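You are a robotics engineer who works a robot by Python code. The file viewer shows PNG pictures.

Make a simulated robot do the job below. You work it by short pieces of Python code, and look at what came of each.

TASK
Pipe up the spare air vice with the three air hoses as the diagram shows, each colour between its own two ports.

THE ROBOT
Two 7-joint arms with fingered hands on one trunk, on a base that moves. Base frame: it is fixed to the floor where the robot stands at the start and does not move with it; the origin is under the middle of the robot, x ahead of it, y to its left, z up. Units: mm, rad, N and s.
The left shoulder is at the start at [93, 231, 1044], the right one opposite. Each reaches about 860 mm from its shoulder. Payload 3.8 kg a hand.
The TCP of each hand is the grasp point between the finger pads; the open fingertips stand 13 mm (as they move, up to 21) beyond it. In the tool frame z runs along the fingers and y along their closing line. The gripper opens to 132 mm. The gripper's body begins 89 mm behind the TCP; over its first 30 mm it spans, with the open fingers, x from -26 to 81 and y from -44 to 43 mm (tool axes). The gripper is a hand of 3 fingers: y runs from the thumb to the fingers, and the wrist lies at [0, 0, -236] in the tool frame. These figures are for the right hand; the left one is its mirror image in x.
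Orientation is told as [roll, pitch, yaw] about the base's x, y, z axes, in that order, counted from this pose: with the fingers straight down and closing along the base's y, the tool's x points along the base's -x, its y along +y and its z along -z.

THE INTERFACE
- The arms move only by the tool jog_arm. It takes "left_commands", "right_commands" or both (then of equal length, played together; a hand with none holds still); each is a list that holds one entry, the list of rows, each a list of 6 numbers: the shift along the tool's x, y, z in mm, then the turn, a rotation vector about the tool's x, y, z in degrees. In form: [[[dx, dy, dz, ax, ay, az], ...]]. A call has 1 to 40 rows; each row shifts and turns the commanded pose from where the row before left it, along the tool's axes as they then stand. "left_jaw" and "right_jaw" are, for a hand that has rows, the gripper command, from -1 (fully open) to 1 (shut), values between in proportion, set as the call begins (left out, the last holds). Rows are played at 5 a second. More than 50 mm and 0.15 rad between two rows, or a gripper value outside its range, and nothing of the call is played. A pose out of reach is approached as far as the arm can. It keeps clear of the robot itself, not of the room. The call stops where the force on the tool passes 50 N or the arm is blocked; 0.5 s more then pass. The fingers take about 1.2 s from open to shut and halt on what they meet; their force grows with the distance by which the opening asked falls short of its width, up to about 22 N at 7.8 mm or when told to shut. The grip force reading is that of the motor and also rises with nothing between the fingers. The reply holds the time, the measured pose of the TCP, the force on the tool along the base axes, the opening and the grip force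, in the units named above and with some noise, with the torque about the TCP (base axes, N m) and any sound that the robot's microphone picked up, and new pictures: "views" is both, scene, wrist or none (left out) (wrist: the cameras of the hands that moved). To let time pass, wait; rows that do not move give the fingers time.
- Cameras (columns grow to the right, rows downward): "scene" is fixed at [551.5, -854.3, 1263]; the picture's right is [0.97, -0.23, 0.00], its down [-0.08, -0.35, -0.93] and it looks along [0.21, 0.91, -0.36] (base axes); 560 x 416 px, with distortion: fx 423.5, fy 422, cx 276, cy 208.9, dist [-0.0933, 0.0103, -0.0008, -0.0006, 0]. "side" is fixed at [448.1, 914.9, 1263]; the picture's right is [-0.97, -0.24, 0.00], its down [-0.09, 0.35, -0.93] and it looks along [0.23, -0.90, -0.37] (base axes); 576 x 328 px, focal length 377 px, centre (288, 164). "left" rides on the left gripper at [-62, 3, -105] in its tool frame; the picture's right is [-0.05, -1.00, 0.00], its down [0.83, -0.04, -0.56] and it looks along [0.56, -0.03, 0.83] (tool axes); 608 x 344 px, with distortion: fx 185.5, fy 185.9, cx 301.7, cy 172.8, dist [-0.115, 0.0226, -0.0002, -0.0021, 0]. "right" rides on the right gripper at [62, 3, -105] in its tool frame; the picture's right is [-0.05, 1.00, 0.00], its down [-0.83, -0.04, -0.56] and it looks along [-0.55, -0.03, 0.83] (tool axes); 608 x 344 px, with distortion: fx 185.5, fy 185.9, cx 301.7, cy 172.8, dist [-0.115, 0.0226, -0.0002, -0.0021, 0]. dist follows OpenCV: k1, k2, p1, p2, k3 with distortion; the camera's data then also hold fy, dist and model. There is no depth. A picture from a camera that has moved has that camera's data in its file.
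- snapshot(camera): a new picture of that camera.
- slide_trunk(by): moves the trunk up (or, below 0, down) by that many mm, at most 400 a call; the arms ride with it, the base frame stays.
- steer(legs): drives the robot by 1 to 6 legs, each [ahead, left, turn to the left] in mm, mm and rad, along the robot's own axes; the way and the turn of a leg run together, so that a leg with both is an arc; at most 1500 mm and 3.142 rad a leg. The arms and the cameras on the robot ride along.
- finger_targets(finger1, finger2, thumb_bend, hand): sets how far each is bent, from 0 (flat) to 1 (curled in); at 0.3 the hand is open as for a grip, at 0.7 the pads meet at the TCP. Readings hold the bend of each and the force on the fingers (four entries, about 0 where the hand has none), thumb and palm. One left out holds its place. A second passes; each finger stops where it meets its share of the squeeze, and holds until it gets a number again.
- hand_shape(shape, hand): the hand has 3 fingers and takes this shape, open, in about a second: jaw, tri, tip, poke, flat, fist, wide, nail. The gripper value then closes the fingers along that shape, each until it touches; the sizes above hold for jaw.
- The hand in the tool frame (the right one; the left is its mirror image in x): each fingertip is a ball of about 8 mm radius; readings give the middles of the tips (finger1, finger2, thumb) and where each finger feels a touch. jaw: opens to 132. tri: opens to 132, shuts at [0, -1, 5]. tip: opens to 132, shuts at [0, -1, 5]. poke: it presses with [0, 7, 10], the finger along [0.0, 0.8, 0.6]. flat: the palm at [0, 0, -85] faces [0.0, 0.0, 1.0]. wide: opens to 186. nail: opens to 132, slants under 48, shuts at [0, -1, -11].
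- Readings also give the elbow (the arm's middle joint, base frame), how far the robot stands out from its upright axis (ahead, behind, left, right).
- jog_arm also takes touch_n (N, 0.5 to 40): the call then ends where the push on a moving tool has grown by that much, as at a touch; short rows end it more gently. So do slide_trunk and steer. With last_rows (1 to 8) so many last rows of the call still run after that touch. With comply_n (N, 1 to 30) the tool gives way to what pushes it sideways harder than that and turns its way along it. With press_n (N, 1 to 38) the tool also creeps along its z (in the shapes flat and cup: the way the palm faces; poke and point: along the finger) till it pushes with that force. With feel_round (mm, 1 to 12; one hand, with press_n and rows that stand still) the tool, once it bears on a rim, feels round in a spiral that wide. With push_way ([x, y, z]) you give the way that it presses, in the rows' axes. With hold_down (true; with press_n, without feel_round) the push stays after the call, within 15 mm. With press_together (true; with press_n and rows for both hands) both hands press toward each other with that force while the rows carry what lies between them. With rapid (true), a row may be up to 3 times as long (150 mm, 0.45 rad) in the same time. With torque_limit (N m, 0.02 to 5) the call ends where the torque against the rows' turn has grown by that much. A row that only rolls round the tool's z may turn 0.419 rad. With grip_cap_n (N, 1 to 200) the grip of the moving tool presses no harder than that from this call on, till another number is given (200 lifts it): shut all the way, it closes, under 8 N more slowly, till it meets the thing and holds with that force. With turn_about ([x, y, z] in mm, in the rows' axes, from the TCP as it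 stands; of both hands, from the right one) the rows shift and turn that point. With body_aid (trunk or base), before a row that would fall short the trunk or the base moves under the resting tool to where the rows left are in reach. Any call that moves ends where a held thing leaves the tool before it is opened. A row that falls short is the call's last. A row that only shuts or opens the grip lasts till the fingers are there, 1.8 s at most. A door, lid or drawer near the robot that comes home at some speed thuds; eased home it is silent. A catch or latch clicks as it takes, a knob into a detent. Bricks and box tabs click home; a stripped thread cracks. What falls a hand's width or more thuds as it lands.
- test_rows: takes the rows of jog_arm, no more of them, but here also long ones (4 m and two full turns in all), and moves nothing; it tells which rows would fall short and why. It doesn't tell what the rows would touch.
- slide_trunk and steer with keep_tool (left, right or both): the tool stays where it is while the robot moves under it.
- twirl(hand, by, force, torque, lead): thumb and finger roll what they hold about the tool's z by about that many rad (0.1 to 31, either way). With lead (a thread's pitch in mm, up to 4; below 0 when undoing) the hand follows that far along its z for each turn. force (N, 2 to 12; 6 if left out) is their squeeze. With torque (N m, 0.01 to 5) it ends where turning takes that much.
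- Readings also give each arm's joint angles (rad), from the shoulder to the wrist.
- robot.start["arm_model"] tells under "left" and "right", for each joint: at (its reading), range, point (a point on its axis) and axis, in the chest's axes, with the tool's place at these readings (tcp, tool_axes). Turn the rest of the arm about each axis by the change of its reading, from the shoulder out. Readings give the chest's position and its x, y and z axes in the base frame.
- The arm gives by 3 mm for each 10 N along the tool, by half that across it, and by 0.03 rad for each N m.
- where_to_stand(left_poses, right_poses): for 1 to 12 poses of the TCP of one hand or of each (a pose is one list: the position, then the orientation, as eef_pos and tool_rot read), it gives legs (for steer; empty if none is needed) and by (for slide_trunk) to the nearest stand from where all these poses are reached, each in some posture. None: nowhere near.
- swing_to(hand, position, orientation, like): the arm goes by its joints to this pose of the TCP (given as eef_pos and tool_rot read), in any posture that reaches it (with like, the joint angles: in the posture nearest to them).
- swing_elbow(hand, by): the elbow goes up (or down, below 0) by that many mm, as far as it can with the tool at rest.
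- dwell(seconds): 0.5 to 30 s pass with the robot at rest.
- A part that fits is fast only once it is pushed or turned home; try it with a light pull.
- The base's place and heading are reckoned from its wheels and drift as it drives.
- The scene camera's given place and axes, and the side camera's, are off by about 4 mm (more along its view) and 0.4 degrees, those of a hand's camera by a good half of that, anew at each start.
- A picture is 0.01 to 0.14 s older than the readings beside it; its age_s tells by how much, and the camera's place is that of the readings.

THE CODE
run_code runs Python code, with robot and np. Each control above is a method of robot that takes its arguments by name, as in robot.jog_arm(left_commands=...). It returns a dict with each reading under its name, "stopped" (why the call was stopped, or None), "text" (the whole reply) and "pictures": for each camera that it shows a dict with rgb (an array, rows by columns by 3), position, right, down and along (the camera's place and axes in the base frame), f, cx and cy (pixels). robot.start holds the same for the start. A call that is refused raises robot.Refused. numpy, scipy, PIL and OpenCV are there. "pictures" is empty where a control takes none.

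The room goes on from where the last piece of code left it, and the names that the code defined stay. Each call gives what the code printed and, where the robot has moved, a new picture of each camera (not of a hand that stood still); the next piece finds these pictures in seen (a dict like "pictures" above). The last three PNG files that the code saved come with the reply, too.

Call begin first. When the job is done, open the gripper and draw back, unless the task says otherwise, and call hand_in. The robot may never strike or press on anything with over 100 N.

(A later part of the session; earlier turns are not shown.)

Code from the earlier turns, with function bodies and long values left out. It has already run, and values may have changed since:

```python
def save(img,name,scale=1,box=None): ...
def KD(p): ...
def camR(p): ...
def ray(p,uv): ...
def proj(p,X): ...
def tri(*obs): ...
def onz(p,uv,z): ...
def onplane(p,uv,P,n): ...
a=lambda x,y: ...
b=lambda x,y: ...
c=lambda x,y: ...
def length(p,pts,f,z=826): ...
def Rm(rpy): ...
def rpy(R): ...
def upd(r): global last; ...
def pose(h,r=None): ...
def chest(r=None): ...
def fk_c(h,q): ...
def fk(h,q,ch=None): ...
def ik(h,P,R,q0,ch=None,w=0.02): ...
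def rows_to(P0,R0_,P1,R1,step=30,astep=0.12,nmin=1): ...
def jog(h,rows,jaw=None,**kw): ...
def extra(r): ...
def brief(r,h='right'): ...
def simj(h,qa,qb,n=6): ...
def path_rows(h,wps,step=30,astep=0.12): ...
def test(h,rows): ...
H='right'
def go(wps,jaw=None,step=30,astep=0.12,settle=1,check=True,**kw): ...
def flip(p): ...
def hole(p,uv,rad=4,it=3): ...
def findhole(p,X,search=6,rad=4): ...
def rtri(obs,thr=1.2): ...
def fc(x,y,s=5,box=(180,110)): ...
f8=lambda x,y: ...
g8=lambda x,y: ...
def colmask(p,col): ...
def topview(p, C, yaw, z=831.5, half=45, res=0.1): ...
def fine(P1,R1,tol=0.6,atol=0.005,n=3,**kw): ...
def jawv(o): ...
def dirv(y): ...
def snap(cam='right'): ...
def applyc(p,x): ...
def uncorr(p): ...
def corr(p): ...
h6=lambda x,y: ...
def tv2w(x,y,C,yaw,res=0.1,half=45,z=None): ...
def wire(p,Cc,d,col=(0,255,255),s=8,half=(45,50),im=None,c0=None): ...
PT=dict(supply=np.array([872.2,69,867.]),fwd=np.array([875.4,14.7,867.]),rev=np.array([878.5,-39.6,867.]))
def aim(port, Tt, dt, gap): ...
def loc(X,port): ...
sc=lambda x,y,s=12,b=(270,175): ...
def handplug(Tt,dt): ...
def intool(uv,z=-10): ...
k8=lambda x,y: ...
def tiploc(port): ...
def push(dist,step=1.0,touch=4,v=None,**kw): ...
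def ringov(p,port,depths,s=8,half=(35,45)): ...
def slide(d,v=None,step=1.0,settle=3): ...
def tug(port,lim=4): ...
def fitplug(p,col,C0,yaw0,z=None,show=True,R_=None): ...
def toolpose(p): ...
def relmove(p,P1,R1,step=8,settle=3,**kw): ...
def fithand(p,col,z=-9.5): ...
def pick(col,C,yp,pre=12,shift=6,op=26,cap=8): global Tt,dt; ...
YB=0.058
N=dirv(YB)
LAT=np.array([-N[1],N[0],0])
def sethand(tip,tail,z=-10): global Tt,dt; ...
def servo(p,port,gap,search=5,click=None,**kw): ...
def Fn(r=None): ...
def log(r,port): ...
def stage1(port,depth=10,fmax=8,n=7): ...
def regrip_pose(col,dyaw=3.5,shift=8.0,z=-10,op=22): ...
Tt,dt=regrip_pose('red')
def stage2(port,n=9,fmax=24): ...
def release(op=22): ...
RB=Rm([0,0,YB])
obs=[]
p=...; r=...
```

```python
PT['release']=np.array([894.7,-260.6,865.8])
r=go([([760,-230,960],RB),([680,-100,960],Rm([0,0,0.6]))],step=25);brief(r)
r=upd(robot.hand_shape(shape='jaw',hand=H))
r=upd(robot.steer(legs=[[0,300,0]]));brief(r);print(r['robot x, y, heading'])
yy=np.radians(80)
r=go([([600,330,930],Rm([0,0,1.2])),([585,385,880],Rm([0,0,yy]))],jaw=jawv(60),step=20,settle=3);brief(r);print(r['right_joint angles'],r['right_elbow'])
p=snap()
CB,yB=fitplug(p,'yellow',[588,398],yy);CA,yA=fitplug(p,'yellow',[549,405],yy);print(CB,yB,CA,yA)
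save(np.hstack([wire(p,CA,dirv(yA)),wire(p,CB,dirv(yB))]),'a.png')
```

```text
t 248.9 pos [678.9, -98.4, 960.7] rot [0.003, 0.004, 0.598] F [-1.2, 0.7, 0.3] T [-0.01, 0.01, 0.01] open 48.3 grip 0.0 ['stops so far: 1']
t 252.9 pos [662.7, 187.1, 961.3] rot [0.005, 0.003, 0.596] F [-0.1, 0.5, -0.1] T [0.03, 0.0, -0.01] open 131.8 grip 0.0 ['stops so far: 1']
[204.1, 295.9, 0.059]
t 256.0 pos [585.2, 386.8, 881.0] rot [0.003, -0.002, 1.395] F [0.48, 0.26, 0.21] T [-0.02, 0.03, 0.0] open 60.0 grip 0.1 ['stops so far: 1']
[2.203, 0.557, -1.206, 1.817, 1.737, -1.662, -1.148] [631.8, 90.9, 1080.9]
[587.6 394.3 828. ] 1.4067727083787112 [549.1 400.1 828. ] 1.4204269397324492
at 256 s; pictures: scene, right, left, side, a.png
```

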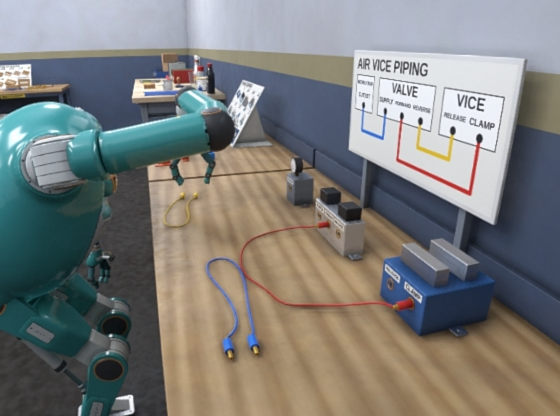

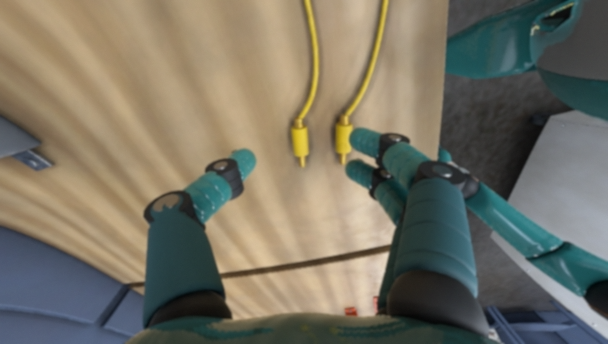

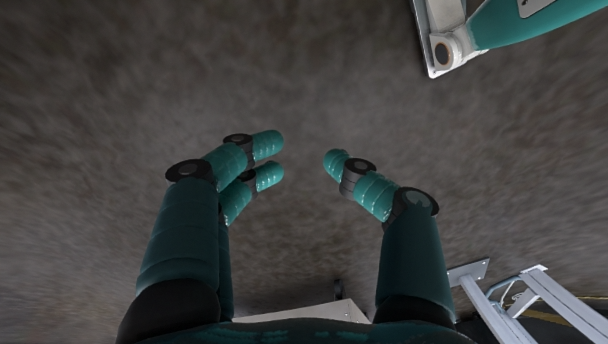

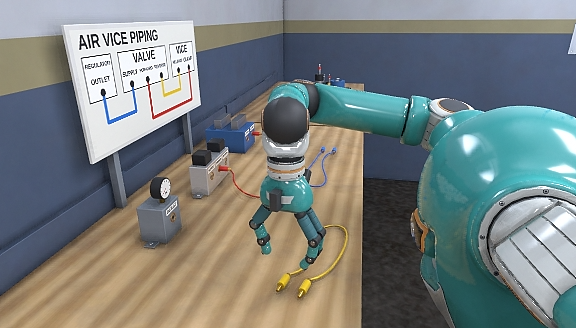

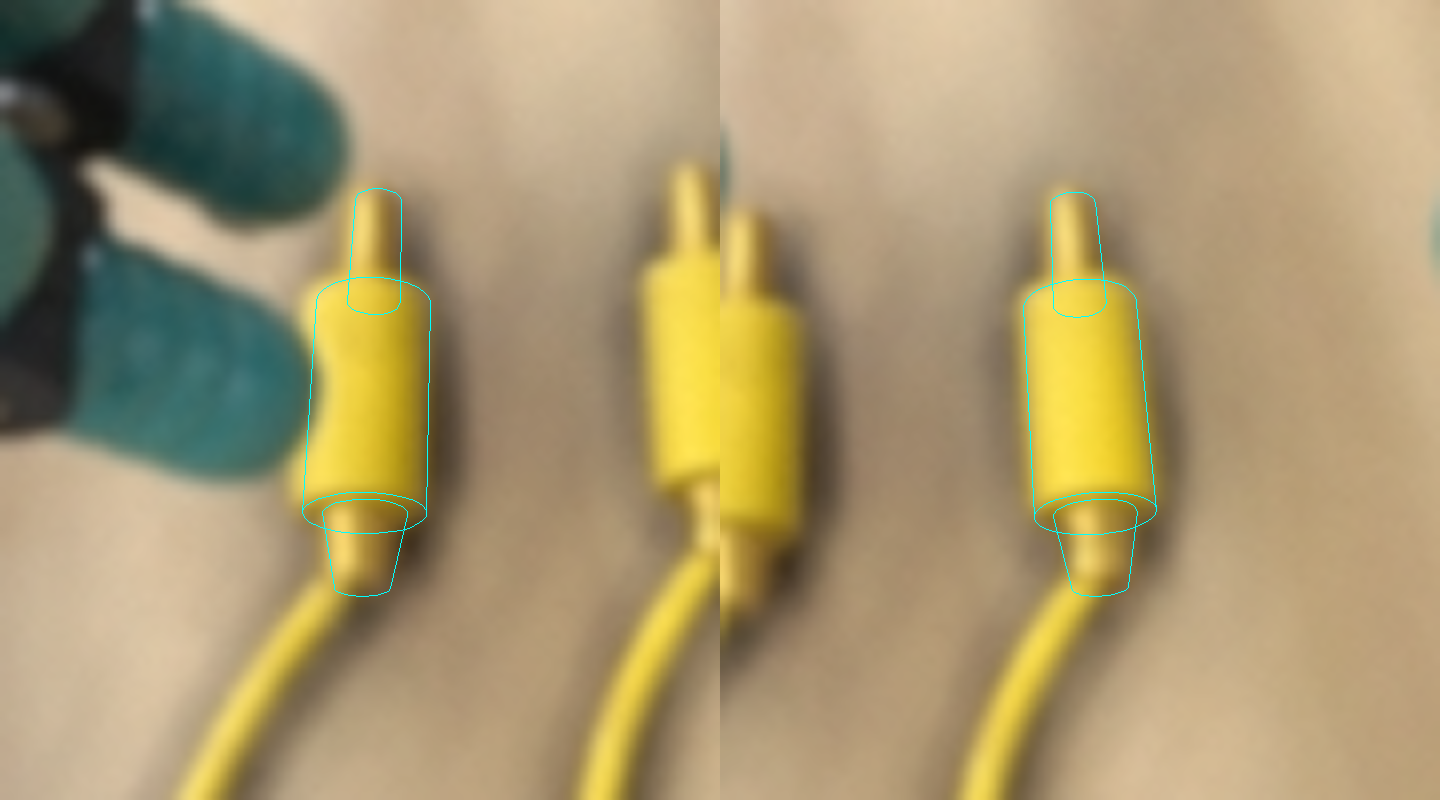

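```python
def jawgrab(col,C,yp,lat=-1.5,shift=1.5):
    Rg=Rm([0,0,yp]);G=np.array([C[0],C[1],0])-shift*dirv(yp)+lat*Rg[:,1]
    r=go([(G+[0,0,858],Rg)],jaw=jawv(23),step=12,settle=4);brief(r)
    p=snap();C,yp=fitplug(p,col,C,yp);im0=wire(p,C,dirv(yp))
    Rg=Rm([0,0,yp]);G=np.array([C[0],C[1],0])-shift*dirv(yp)+lat*Rg[:,1]
    r=relmove(p,G+[0,0,849],Rg,step=4,settle=1)
    r=jog(H,[[0,0,1.5,0,0,0]]*14,touch_n=2.5);brief(r)
    p=snap();save(flip(p),'a.png',8,(230,130,380,250))
    return r
r=jawgrab('yellow',CB,yB)
```

```text
t 257.5 pos [587.6, 389.9, 857.7] rot [-0.006, -0.001, 1.409] F [-0.16, 0.04, -0.11] T [-0.02, -0.01, 0.0] open 23.0 grip 0.2 ['stops so far: 1']
t 261.2 pos [590.4, 393.0, 835.3] rot [-0.003, 0.007, 1.41] F [0.2, 0.4, 0.2] T [0.02, -0.01, -0.01] open 22.4 grip 0.0 ['right_touch: [-, [-15.8, 18.4, 14.7], -]', 'stops so far: 1', "stopped in row 11 (right hand): the force on the tool changed by as much as was asked; the commanded pose now lies on the row's line, as far along as the tool got"]
at 261 s; pictures: scene, right, side, a.png
```

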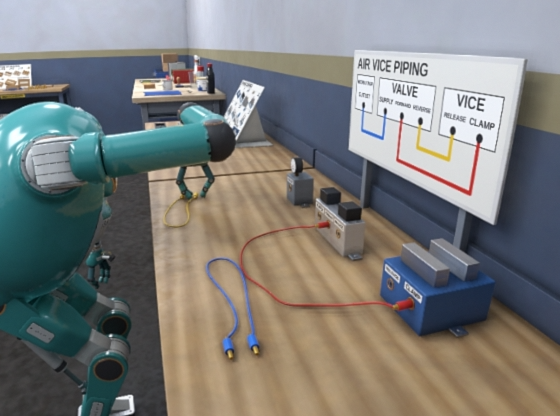

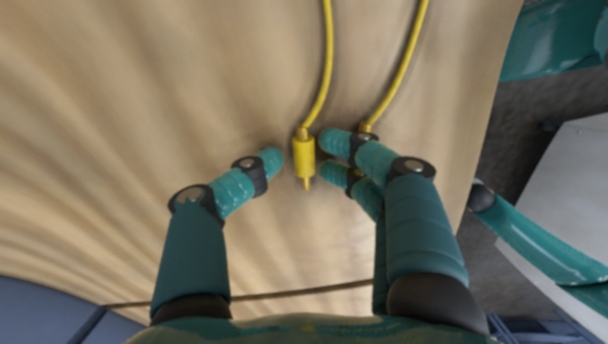

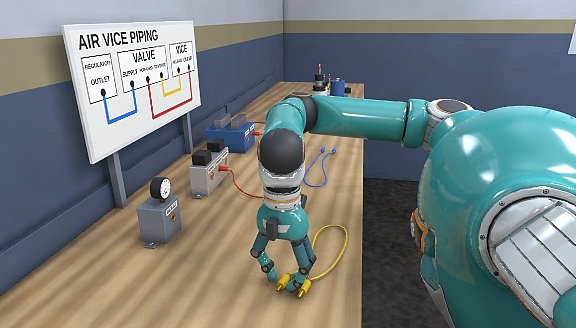

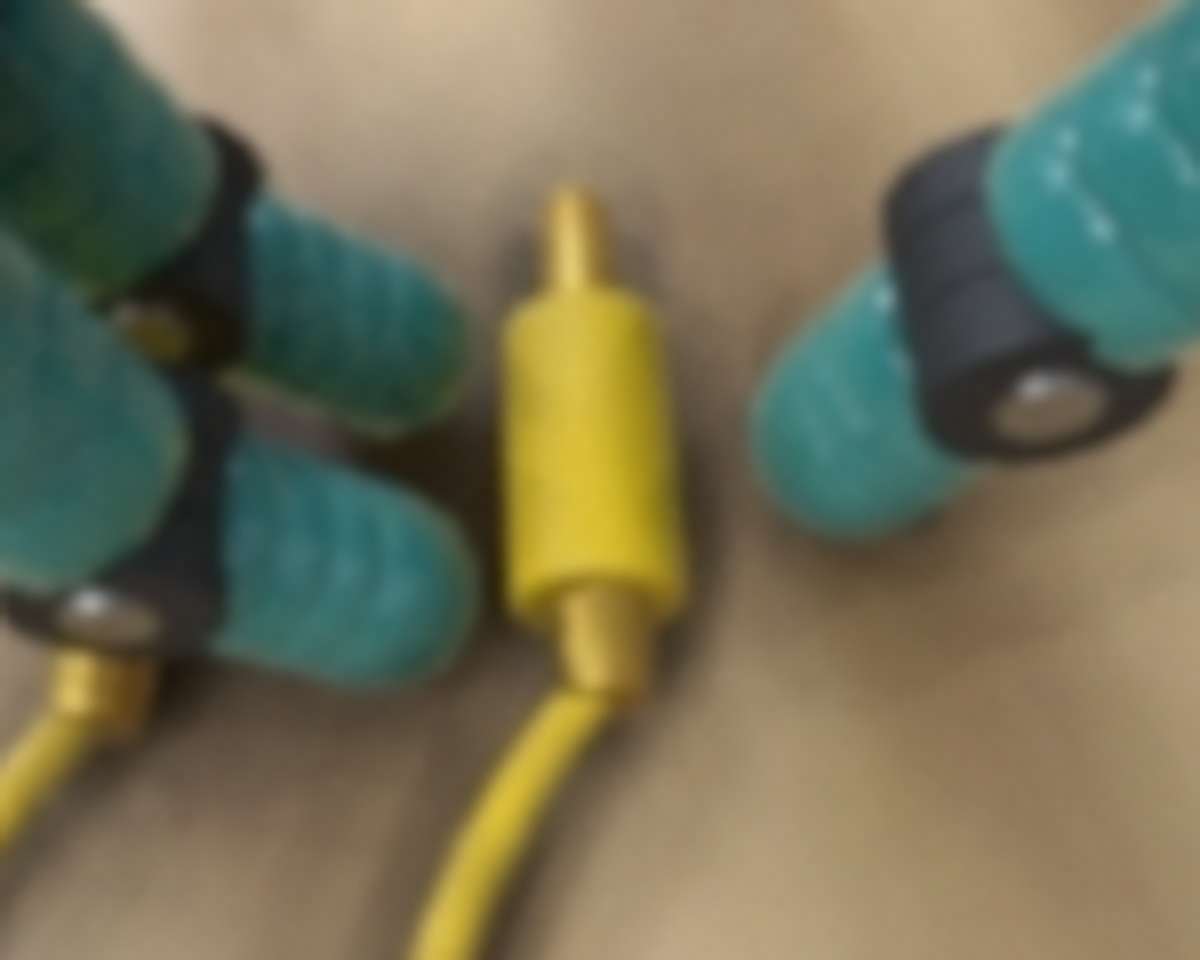

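```python
r=jog(H,[[0]*6]*9,jaw=1,grip_cap_n=6);brief(r)
P,R=pose(H)
r=go([(P+[0,0,4],R),([685,360,P[2]+4],Rm([0,0,0.9])),([685,360,P[2]+1.5],None)],step=12,astep=0.07,settle=2);brief(r)
r=jog(H,[[0]*6]*6,jaw=jawv(30));brief(r)
P,R=pose(H)
r=go([(P+[0,0,40],R)],step=10,settle=1)
r=upd(robot.hand_shape(shape='nail',hand=H))
r=jog(H,[[0]*6]*7,jaw=jawv(30));brief(r)
p=snap();CB,yB=fitplug(p,'yellow',P,rpy(R)[2]);print(CB,yB)
save(wire(p,CB,dirv(yB)),'a.png')
```

```text
t 263.9 pos [590.1, 393.5, 835.8] rot [-0.005, 0.007, 1.41] F [0.12, 0.1, 0.21] T [-0.04, -0.03, 0.02] open 9.2 grip 6.2 ['right_touch: [[10.2, 6.1, 6.0], [-11.8, 5.4, 5.9], [0.2, -6.7, 5.5]]', 'stops so far: 1']
t 266.5 pos [685.1, 359.3, 834.2] rot [0.005, -0.002, 0.9] F [0.53, -0.08, 0.01] T [-0.01, 0.01, 0.01] open 9.2 grip 5.8 ['right_touch: [[11.0, 5.7, 6.4], [-12.1, 6.3, 6.3], [-0.5, -5.9, 5.4]]', 'stops so far: 1']
t 268.7 pos [685.1, 359.3, 834.3] rot [0.005, -0.002, 0.9] F [0.06, 0.03, 0.0] T [-0.01, 0.01, 0.02] open 28.2 grip 0.0 ['stops so far: 1']
t 274.2 pos [685.1, 360.9, 875.7] rot [0.005, -0.002, 0.9] F [0.12, 0.09, -0.03] T [0.03, 0.02, -0.03] open 31.7 grip 0.1 ['stops so far: 1']
[683.4 361.1 828. ] 0.8926218390334756
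at 274 s; pictures: scene, right, side, a.png
```

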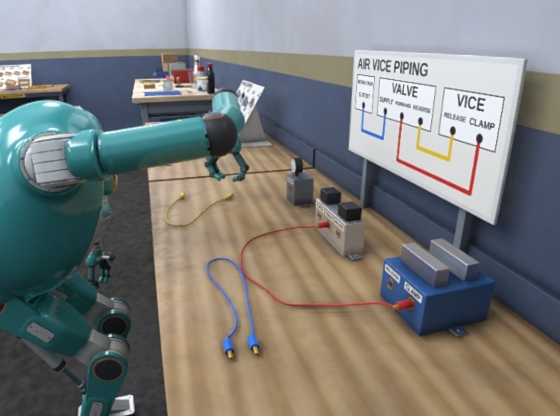

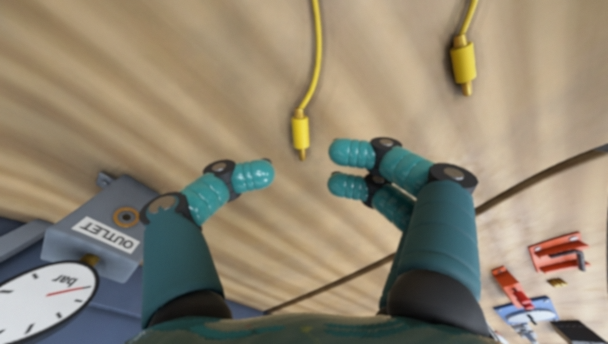

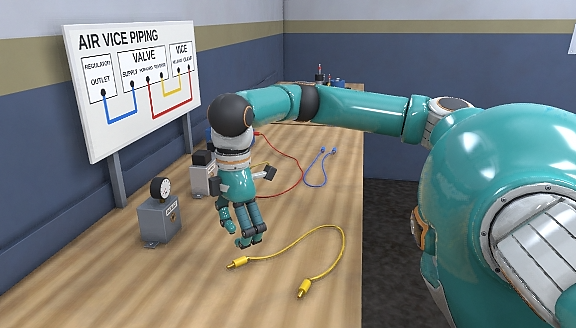

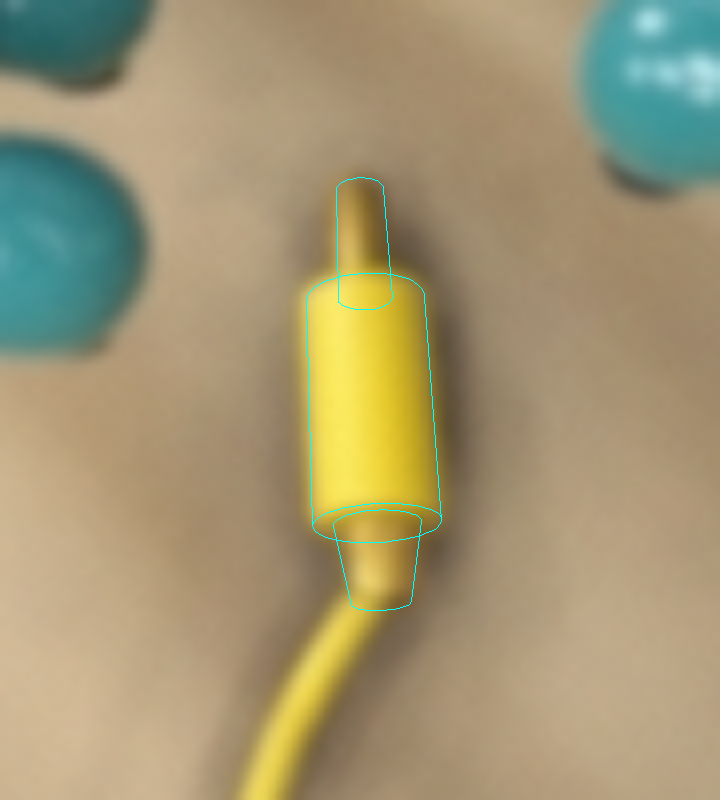

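```python
pick('yellow',CB,yB,pre=6,shift=6)
```

```text
t 276.9 pos [678.0, 355.0, 829.3] rot [0.002, 0.005, 0.993] F [-0.03, 0.29, -0.17] T [0.01, 0.0, -0.02] open 26.5 grip 0.1 ['stops so far: 1']
refit [683.7 360.4 828. ] 0.8840912121511897 corr [ 1.1  0.3 -1.3]
t 279.4 pos [679.1, 355.2, 817.3] rot [-0.003, -0.005, 0.99] F [-0.4, -0.5, 0.8] T [0.05, 0.01, -0.02] open 26.9 grip 0.0 ['right_touch: [[14.0, 17.2, -2.8], -, -]', 'stops so far: 1', "stopped in row 6 (right hand): the force on the tool changed by as much as was asked; the commanded pose now lies on the row's line, as far along as the tool got"]
t 283.2 pos [679.1, 355.3, 816.9] rot [-0.003, -0.005, 0.99] F [-0.21, 0.32, 3.03] T [-0.02, -0.04, -0.05] open 7.6 grip 8.2 ['right_touch: [[10.0, 4.2, -7.5], [-12.6, 6.1, -11.8], [0.3, -8.0, -11.4]]', 'stops so far: 1']
t 285.0 pos [680.0, 353.9, 831.0] rot [-0.003, -0.005, 0.99] F [-0.11, 0.28, -0.2] T [-0.02, 0.0, 0.01] open 7.1 grip 8.1 ['right_touch: [[9.4, 2.4, -9.8], [-12.7, 6.3, -9.9], [0.4, -8.7, -11.2]]', 'stops so far: 1']
[[11.9, 8.5, -10.3], [-11.3, 12.0, -11.1], [0.6, -14.6, -12.3]] [2.3, 3.3, 0.0, 0.1, 6.7, 0.1]
in hand: centre [-7.9 -0.5 -9.5] yaw deg 2.1
at 285 s; pictures: scene, right, side, a.png
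```

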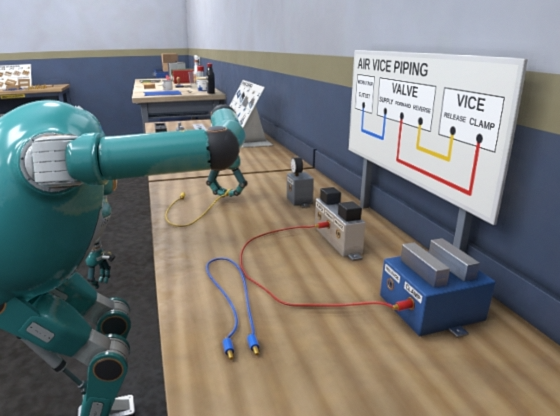

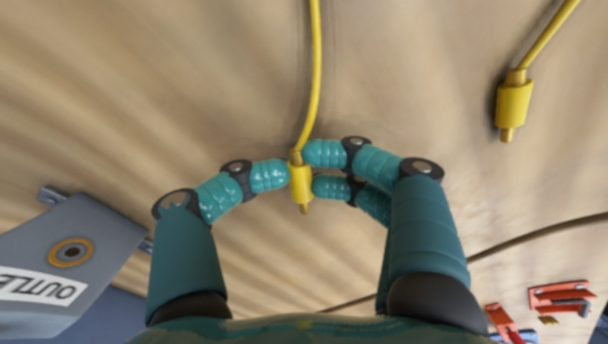

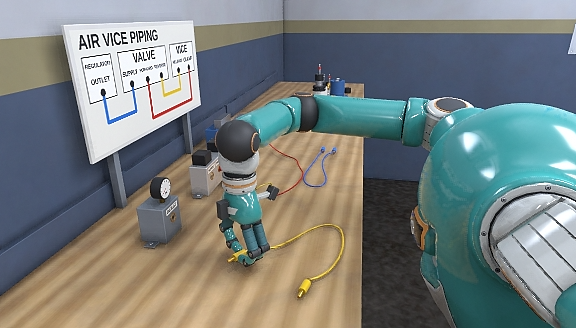

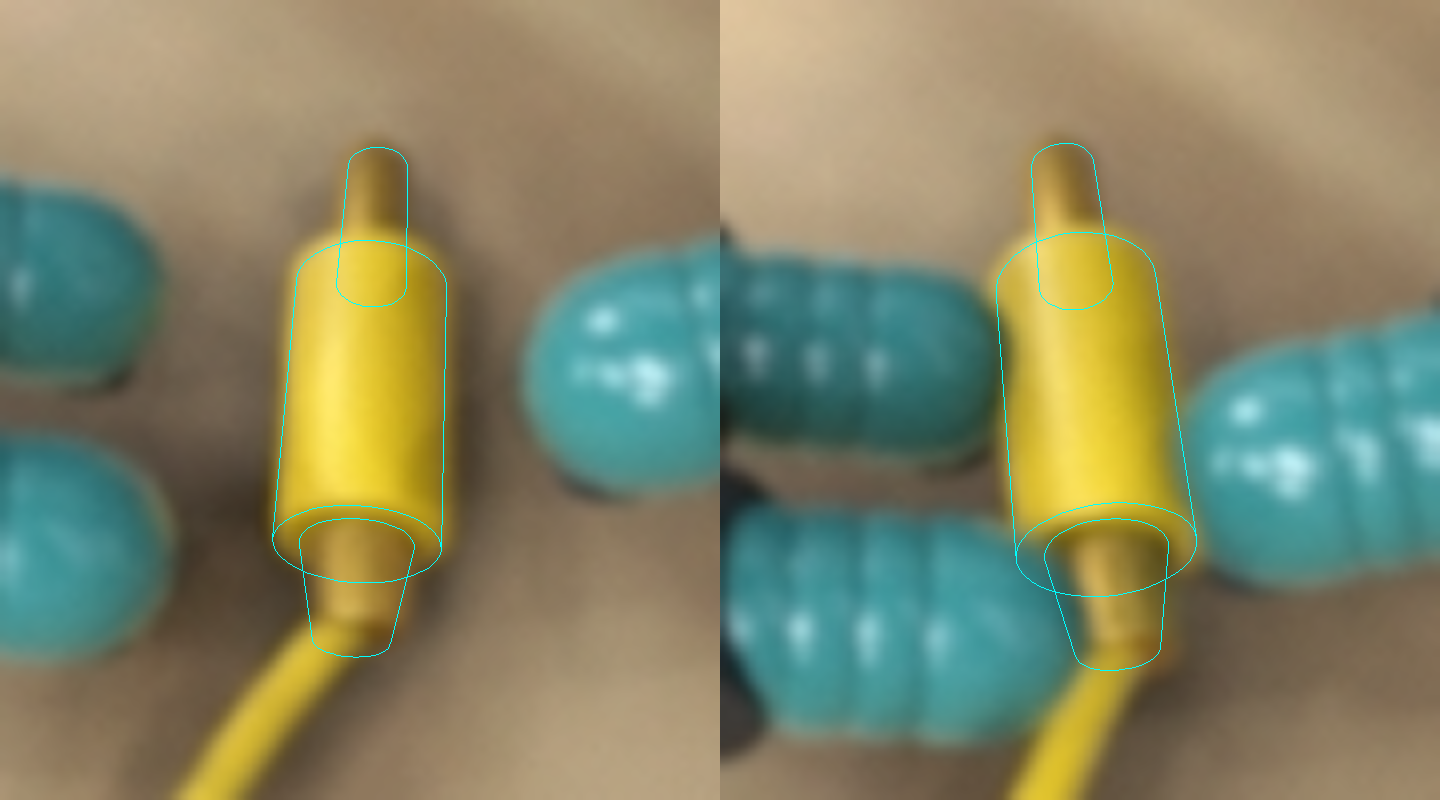

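```python
r=go([([700,330,880],Rm([0,0,0.8])),([745,150,895],Rm([0,0,0.0])),([750,20,895],Rm([0,0,-0.4]))],step=12,astep=0.06,settle=2);brief(r)
if not r['stopped']:
    r=upd(robot.steer(legs=[[0,-110,0]]));brief(r);print(r['robot x, y, heading'])
```

```text
t 291.9 pos [751.2, 21.7, 895.0] rot [0.001, -0.005, -0.396] F [-0.7, -0.24, -0.15] T [0.0, -0.02, -0.01] open 7.1 grip 8.3 ['right_touch: [[10.3, 1.2, -10.1], [-12.1, 5.6, -11.1], [0.0, -7.7, -11.1]]', 'stops so far: 1']
t 294.0 pos [754.8, -90.0, 896.1] rot [0.001, -0.007, -0.398] F [-0.1, -0.4, -0.2] T [0.0, 0.02, 0.0] open 7.1 grip 7.9 ['right_touch: [[10.2, 2.3, -10.4], [-11.8, 5.0, -10.6], [-0.2, -8.1, -11.3]]', 'stops so far: 1']
[209.1, 183.2, 0.06]
at 294 s; pictures: scene, right, left, side
```

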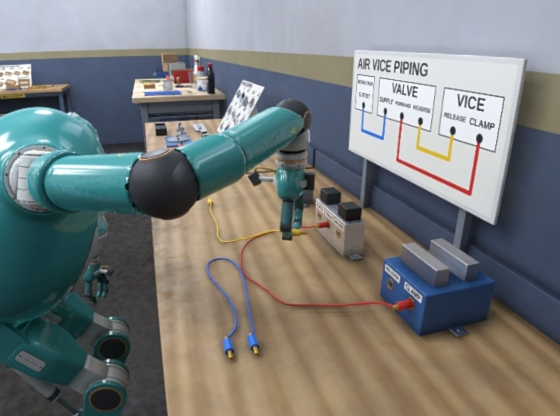

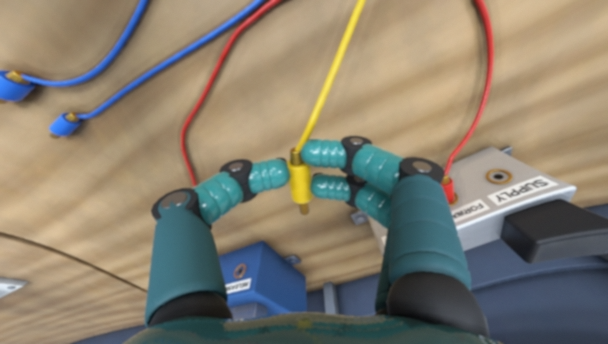

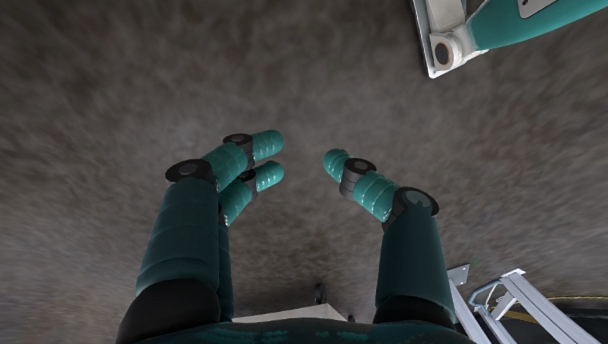

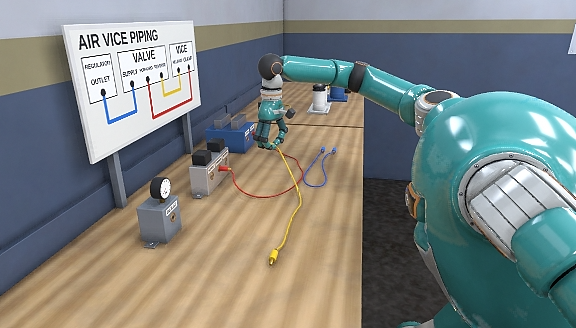

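```python
PT['rev']=np.array([878.5,-37,866.5])
P1,R1=aim(PT['rev'],Tt,[-1,0.07,0],45)
r=go([(P1+[0,-25,20],R1)],step=10,astep=0.06,settle=3);brief(r);pa=snap()
P1,R1=aim(PT['rev'],Tt,[-1,0.07,0],26)
r=go([(P1+[0,-3,0],R1)],step=8,astep=0.06,settle=3);brief(r);pb=snap()
hs=[(p_,findhole(p_,PT['rev'],search=7)) for p_ in (pa,pb)];print(tri(*hs),[onz(*o,866.5) for o in hs])
save(flip(pb),'a.png',8,(230,70,380,210))
q=snap('scene');save(q['rgb'],'c.png',12,(270,185,360,260))
```

```text
t 296.0 pos [798.4, -64.9, 876.0] rot [0.004, 0.003, -0.014] F [0.19, 0.33, -0.28] T [0.02, -0.01, 0.04] open 7.1 grip 8.0 ['right_touch: [[9.6, 1.4, -9.9], [-12.1, 5.7, -11.1], [0.1, -7.6, -10.7]]', 'stops so far: 1']
t 297.7 pos [821.0, -41.4, 857.3] rot [-0.001, -0.002, -0.006] F [-0.24, 0.31, -0.12] T [0.0, -0.01, -0.01] open 7.1 grip 8.1 ['right_touch: [[10.7, 2.0, -10.1], [-12.3, 5.5, -10.7], [0.2, -7.8, -10.7]]', 'stops so far: 1']
(array([883.3, -32.8, 864.6]), array([0.2, 0.2])) [array([881.3, -33.2, 866.5]), array([880.5, -33. , 866.5])]
at 298 s; pictures: scene, right, side, a.png, c.png
```

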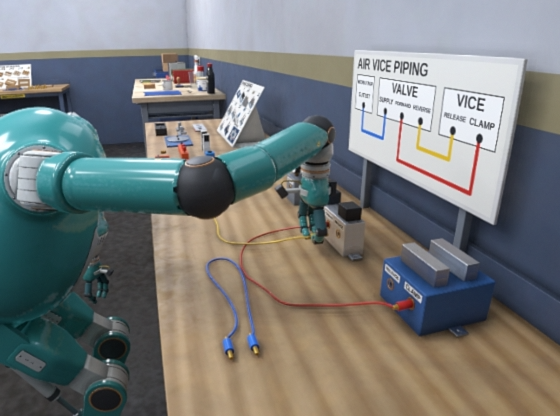

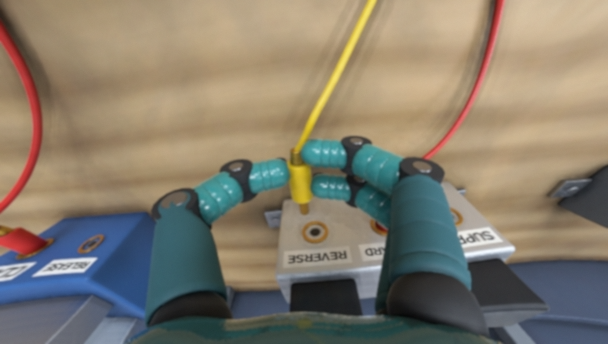

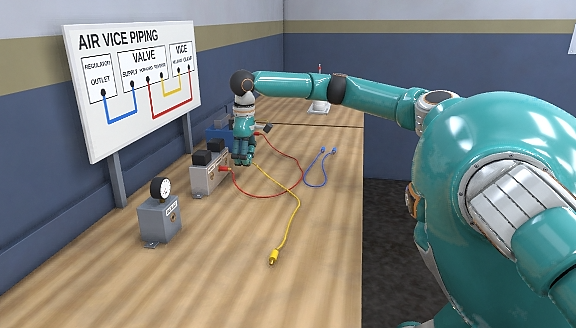

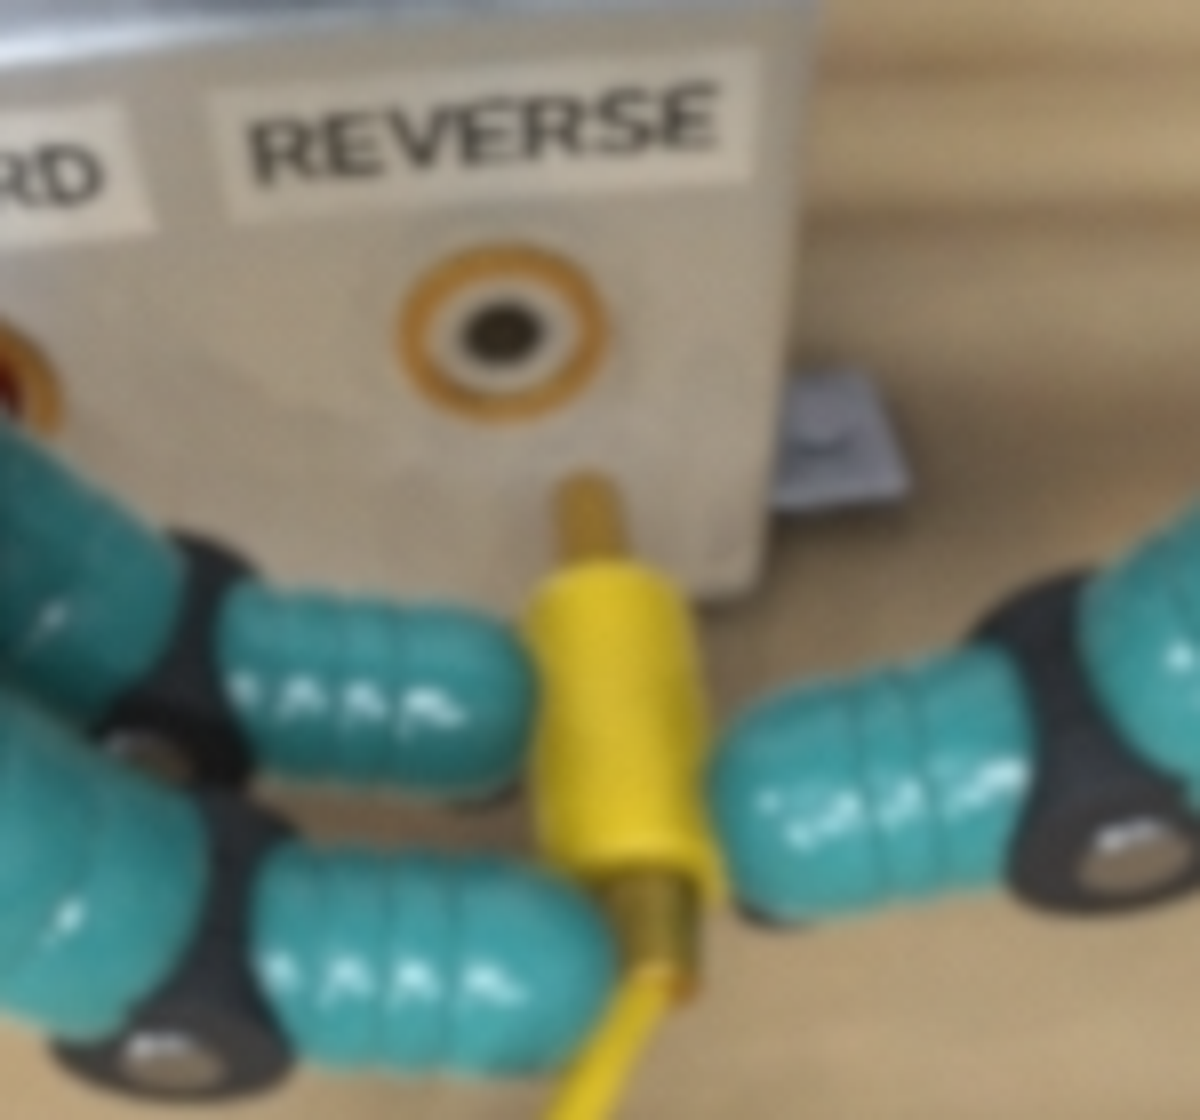

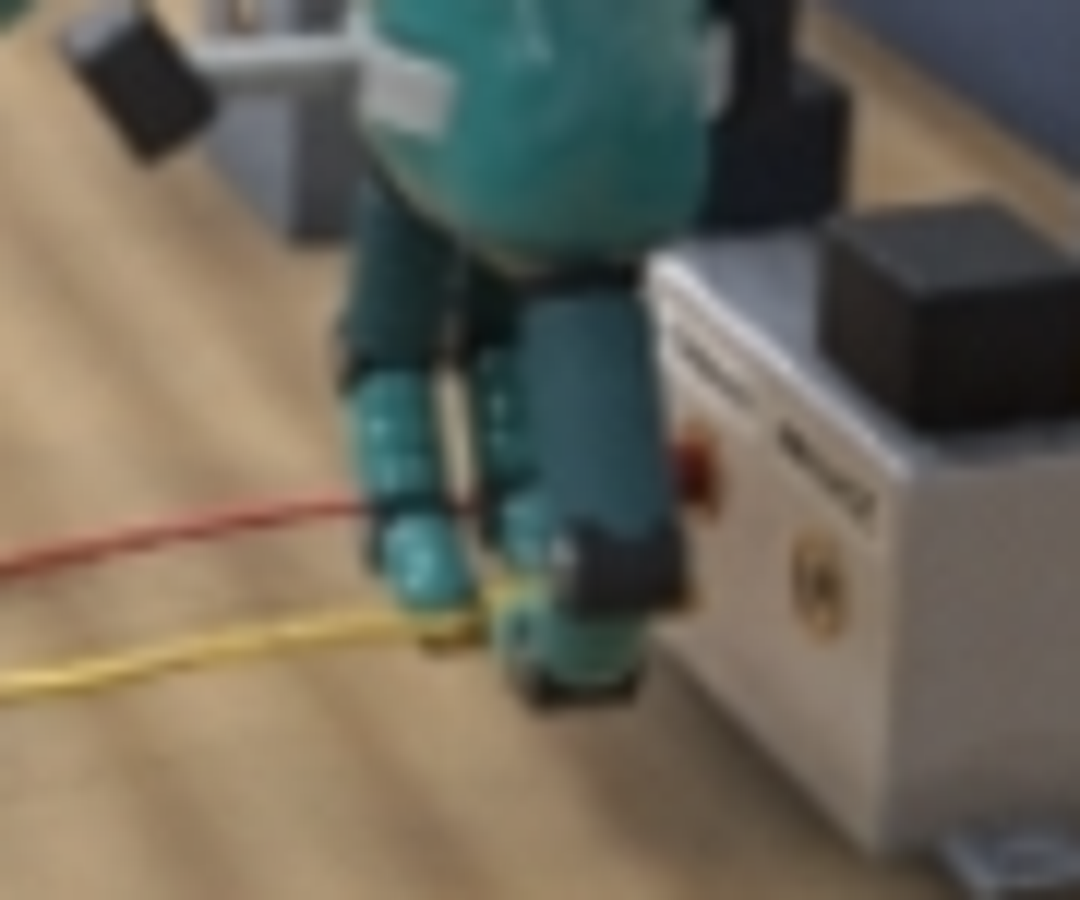

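```python
sethand((587,495),(662,975),-10.6)
PT['rev']=np.array([881.3,-33,866.])
r,X=servo(pb,PT['rev'],13);pd_=snap()
r,X=servo(pd_,X,4);brief(r);PT['rev']=X;log(r,X)
p=snap();save(flip(p),'b.png',10,(255,90,355,200))
```

```text
Tt [-34.7   0.8 -10.6] len 47.5 yaw 3.9
hole seen [881.1 -32.9 866. ] off [-0.2  0.1  0. ]
hole seen [881.  -33.9 866. ] off [-0.1 -1.   0. ]
t 300.1 pos [843.5, -35.0, 856.9] rot [-0.007, 0.003, -0.01] F [0.38, 0.22, -0.07] T [0.02, 0.0, 0.0] open 7.1 grip 8.1 ['right_touch: [[9.1, 2.3, -10.5], [-11.6, 5.3, -11.1], [0.0, -7.9, -11.0]]', 'stops so far: 1']
  tip [-2.9 -0.4  1.4] F [0.38, 0.22, -0.07] T [0.02, 0.0, 0.0] ['right_touch: [[9.1, 2.3, -10.5], [-11.6, 5.3, -11.1], [0.0, -7.9, -11.0]]']
at 300 s; pictures: scene, right, side, b.png
```

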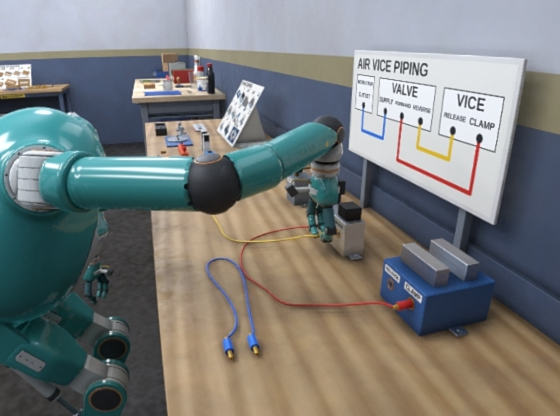

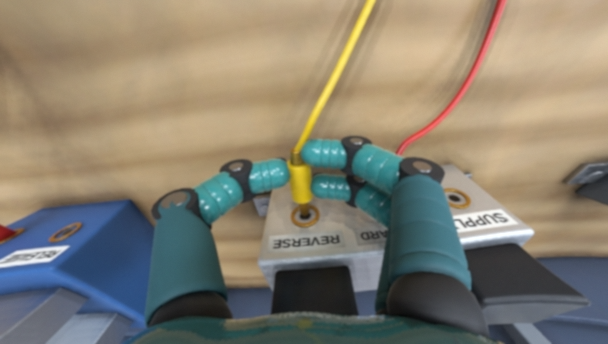

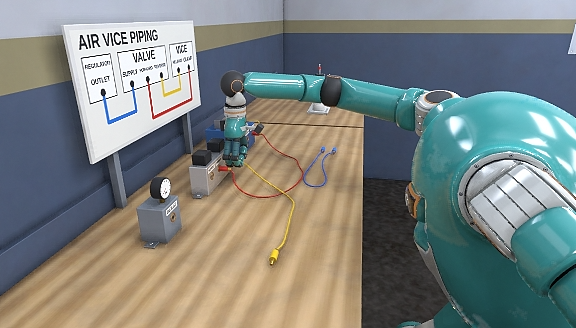

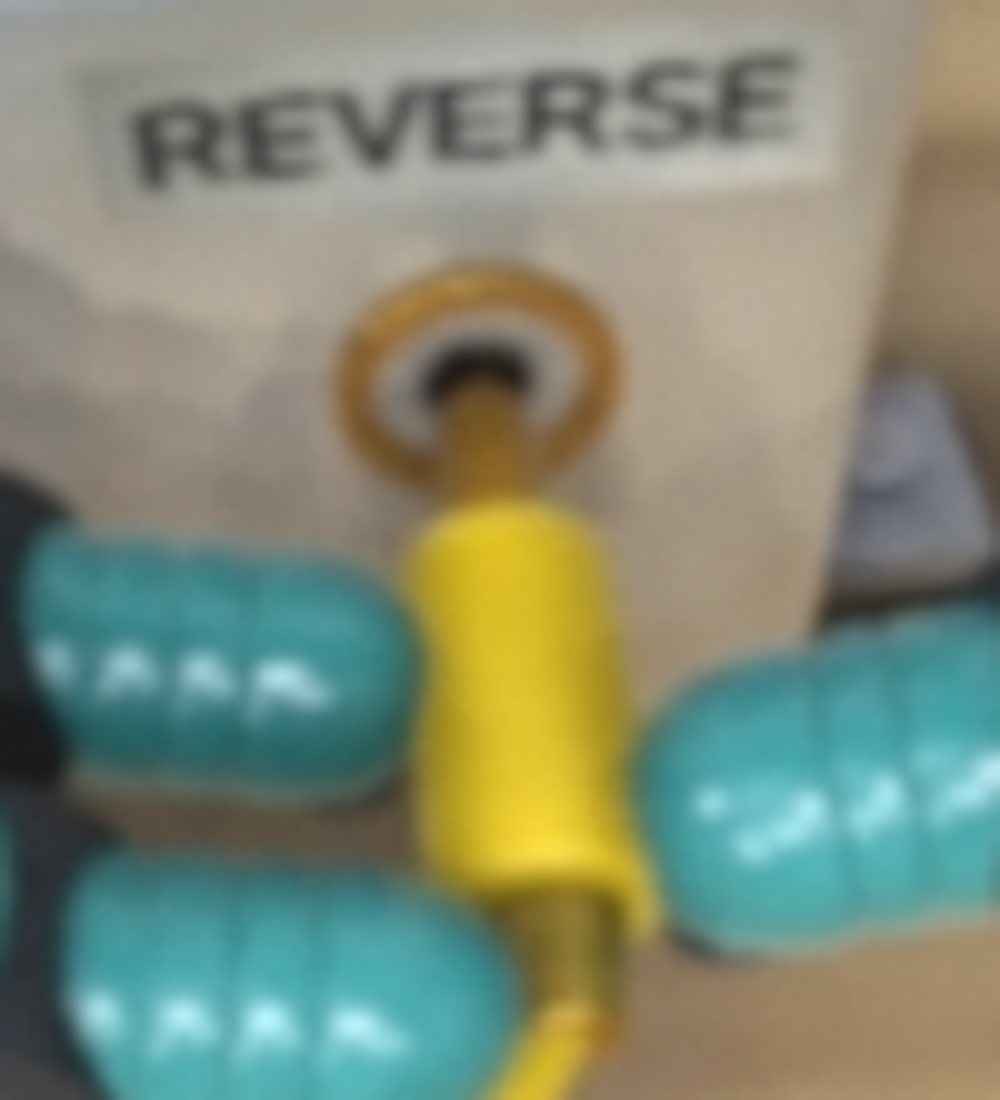

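```python
r=slide(-0.7,v=[0,0,1],settle=1)
r=stage1(PT['rev'],depth=9.5,n=8)
p=snap();save(flip(p),'a.png',8,(230,90,380,210))
```

```text
tip [-1.4 -0.2 -0.6] F [-0.02, -0.05, 0.11] T [0.01, 0.02, 0.02] ['right_touch: [[10.0, 1.9, -9.4], [-12.3, 6.2, -11.0], [-0.2, -7.6, -10.5]]']
  tip [ 1.1 -1.2 -0.4] F [0.33, 0.23, -0.63] T [0.0, -0.01, 0.03] ['right_touch: [[10.0, 1.7, -9.6], [-11.6, 6.6, -10.0], [-0.5, -8.1, -11.1]]']
  tip [2.7 0.7 0.5] F [-0.26, -0.19, -0.4] T [0.03, 0.0, -0.02] ['right_touch: [[10.6, 1.3, -10.1], [-11.6, 5.8, -11.5], [0.1, -7.7, -12.0]]']
  tip [ 2.7 -0.8  0.3] F [-1.02, -0.01, -0.39] T [-0.04, -0.01, -0.02] ['right_touch: [[9.6, 1.8, -10.3], [-11.8, 6.8, -11.0], [-0.3, -8.1, -11.5]]']
  tip [5.7 0.4 0.2] F [-3.4, 0.01, -0.16] T [0.02, 0.0, 0.0] ['right_touch: [[9.1, 1.5, -10.4], [-11.8, 6.2, -10.9], [0.0, -9.3, -11.1]]']
  tip [ 8.3 -1.  -2. ] F [-3.62, 0.64, 0.29] T [-0.01, -0.03, 0.02] ['right_touch: [[9.9, 1.7, -9.6], [-12.5, 6.3, -10.3], [0.0, -7.6, -11.1]]']
  tip [ 9.  -0.3  1.1] F [-4.1, 0.43, -0.42] T [0.01, -0.03, 0.02] ['right_touch: [[8.9, 2.0, -9.6], [-12.1, 6.2, -10.6], [-0.5, -7.6, -11.4]]']
  tip [9.6 0.3 1. ] F [-7.86, -0.5, -0.46] T [0.01, -0.11, -0.02] ['right_touch: [[7.6, 3.1, -9.9], [-12.9, 5.3, -10.3], [0.1, -8.7, -11.4]]']
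at 309 s; pictures: scene, right, side, a.png
```

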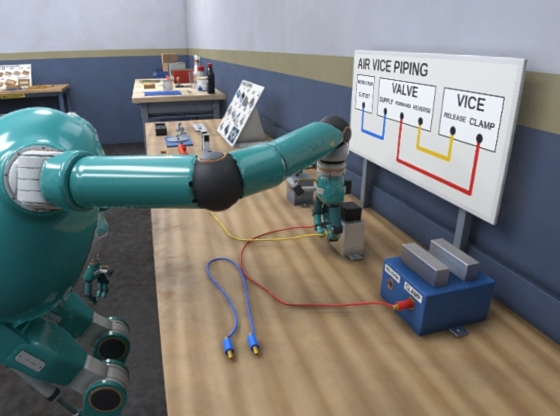

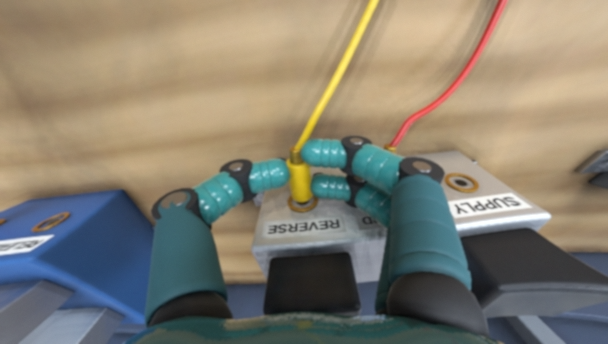

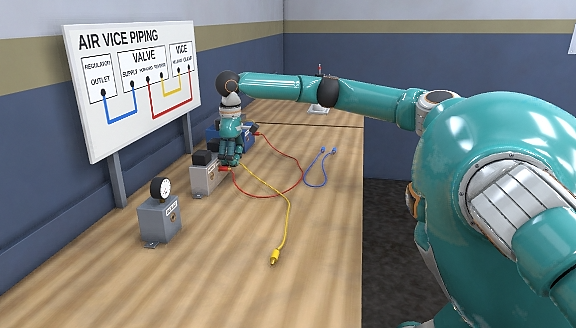

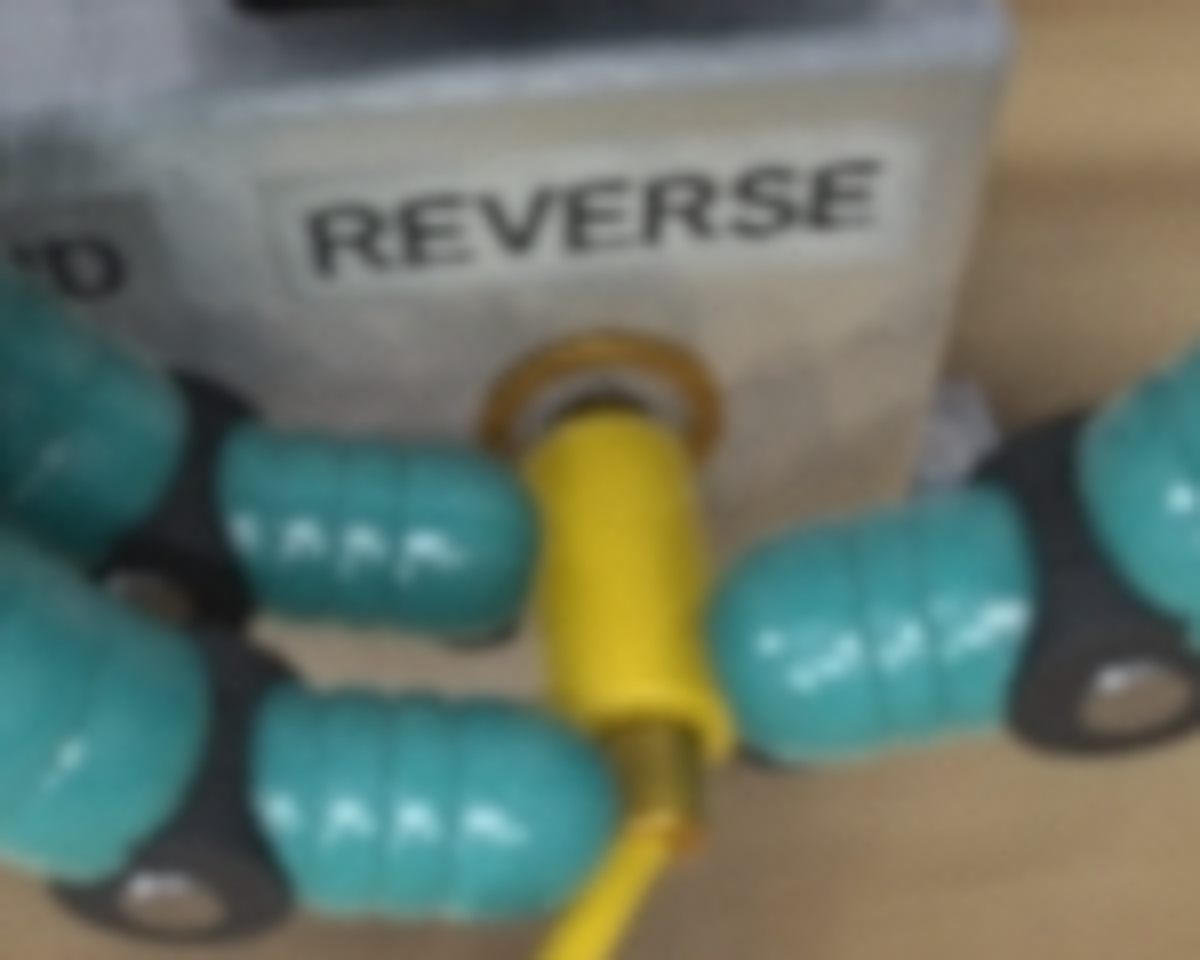

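```python
def regrip_pose(col,dyaw=3.5,shift=8.0,z=-10.3,op=22,yoff=-1.0):
    r=jog(H,[[0]*6]*7,jaw=jawv(op));brief(r)
    p=snap();T_,d_,im=fithand(p,col,z);P,R=toolpose(p)
    Cw=P+R@(T_-26.7*d_);Rg=Rm([0,0,YB+np.radians(dyaw)])
    Pg=Cw-shift*N-Rg@np.array([0,yoff,0]);Pg[2]=P[2]
    r=relmove(p,Pg,Rg,step=2,touch_n=4);brief(r)
    p=snap();T_,d_,im2=fithand(p,col,z);save(np.hstack([im,im2]),'a.png')
    return T_,d_
r=slide(Fn(r)*0.28);log(r,PT['rev'])
Tt,dt=regrip_pose('yellow',op=18,yoff=0.0)
```

```text
tip [9.2 0.1 1. ] F [-2.02, -0.06, -0.42] T [-0.01, -0.03, 0.0] ['right_touch: [[8.4, 2.3, -10.1], [-12.4, 6.6, -10.9], [0.5, -8.0, -10.9]]']
t 314.7 pos [855.7, -33.8, 856.5] rot [-0.007, 0.003, -0.01] F [-0.41, -0.15, -0.18] T [0.01, -0.03, 0.04] open 17.3 grip 0.0 ['stops so far: 1']
in hand: centre [ -6.1  -0.3 -10.3] yaw deg 2.2
t 316.1 pos [855.2, -36.0, 854.4] rot [-0.005, 0.002, 0.118] F [-0.33, -0.07, -0.01] T [-0.03, -0.01, 0.0] open 17.3 grip 0.1 ['stops so far: 1']
in hand: centre [ -7.7  -0.2 -10.3] yaw deg -5.1
at 316 s; pictures: scene, right, side, a.png
```

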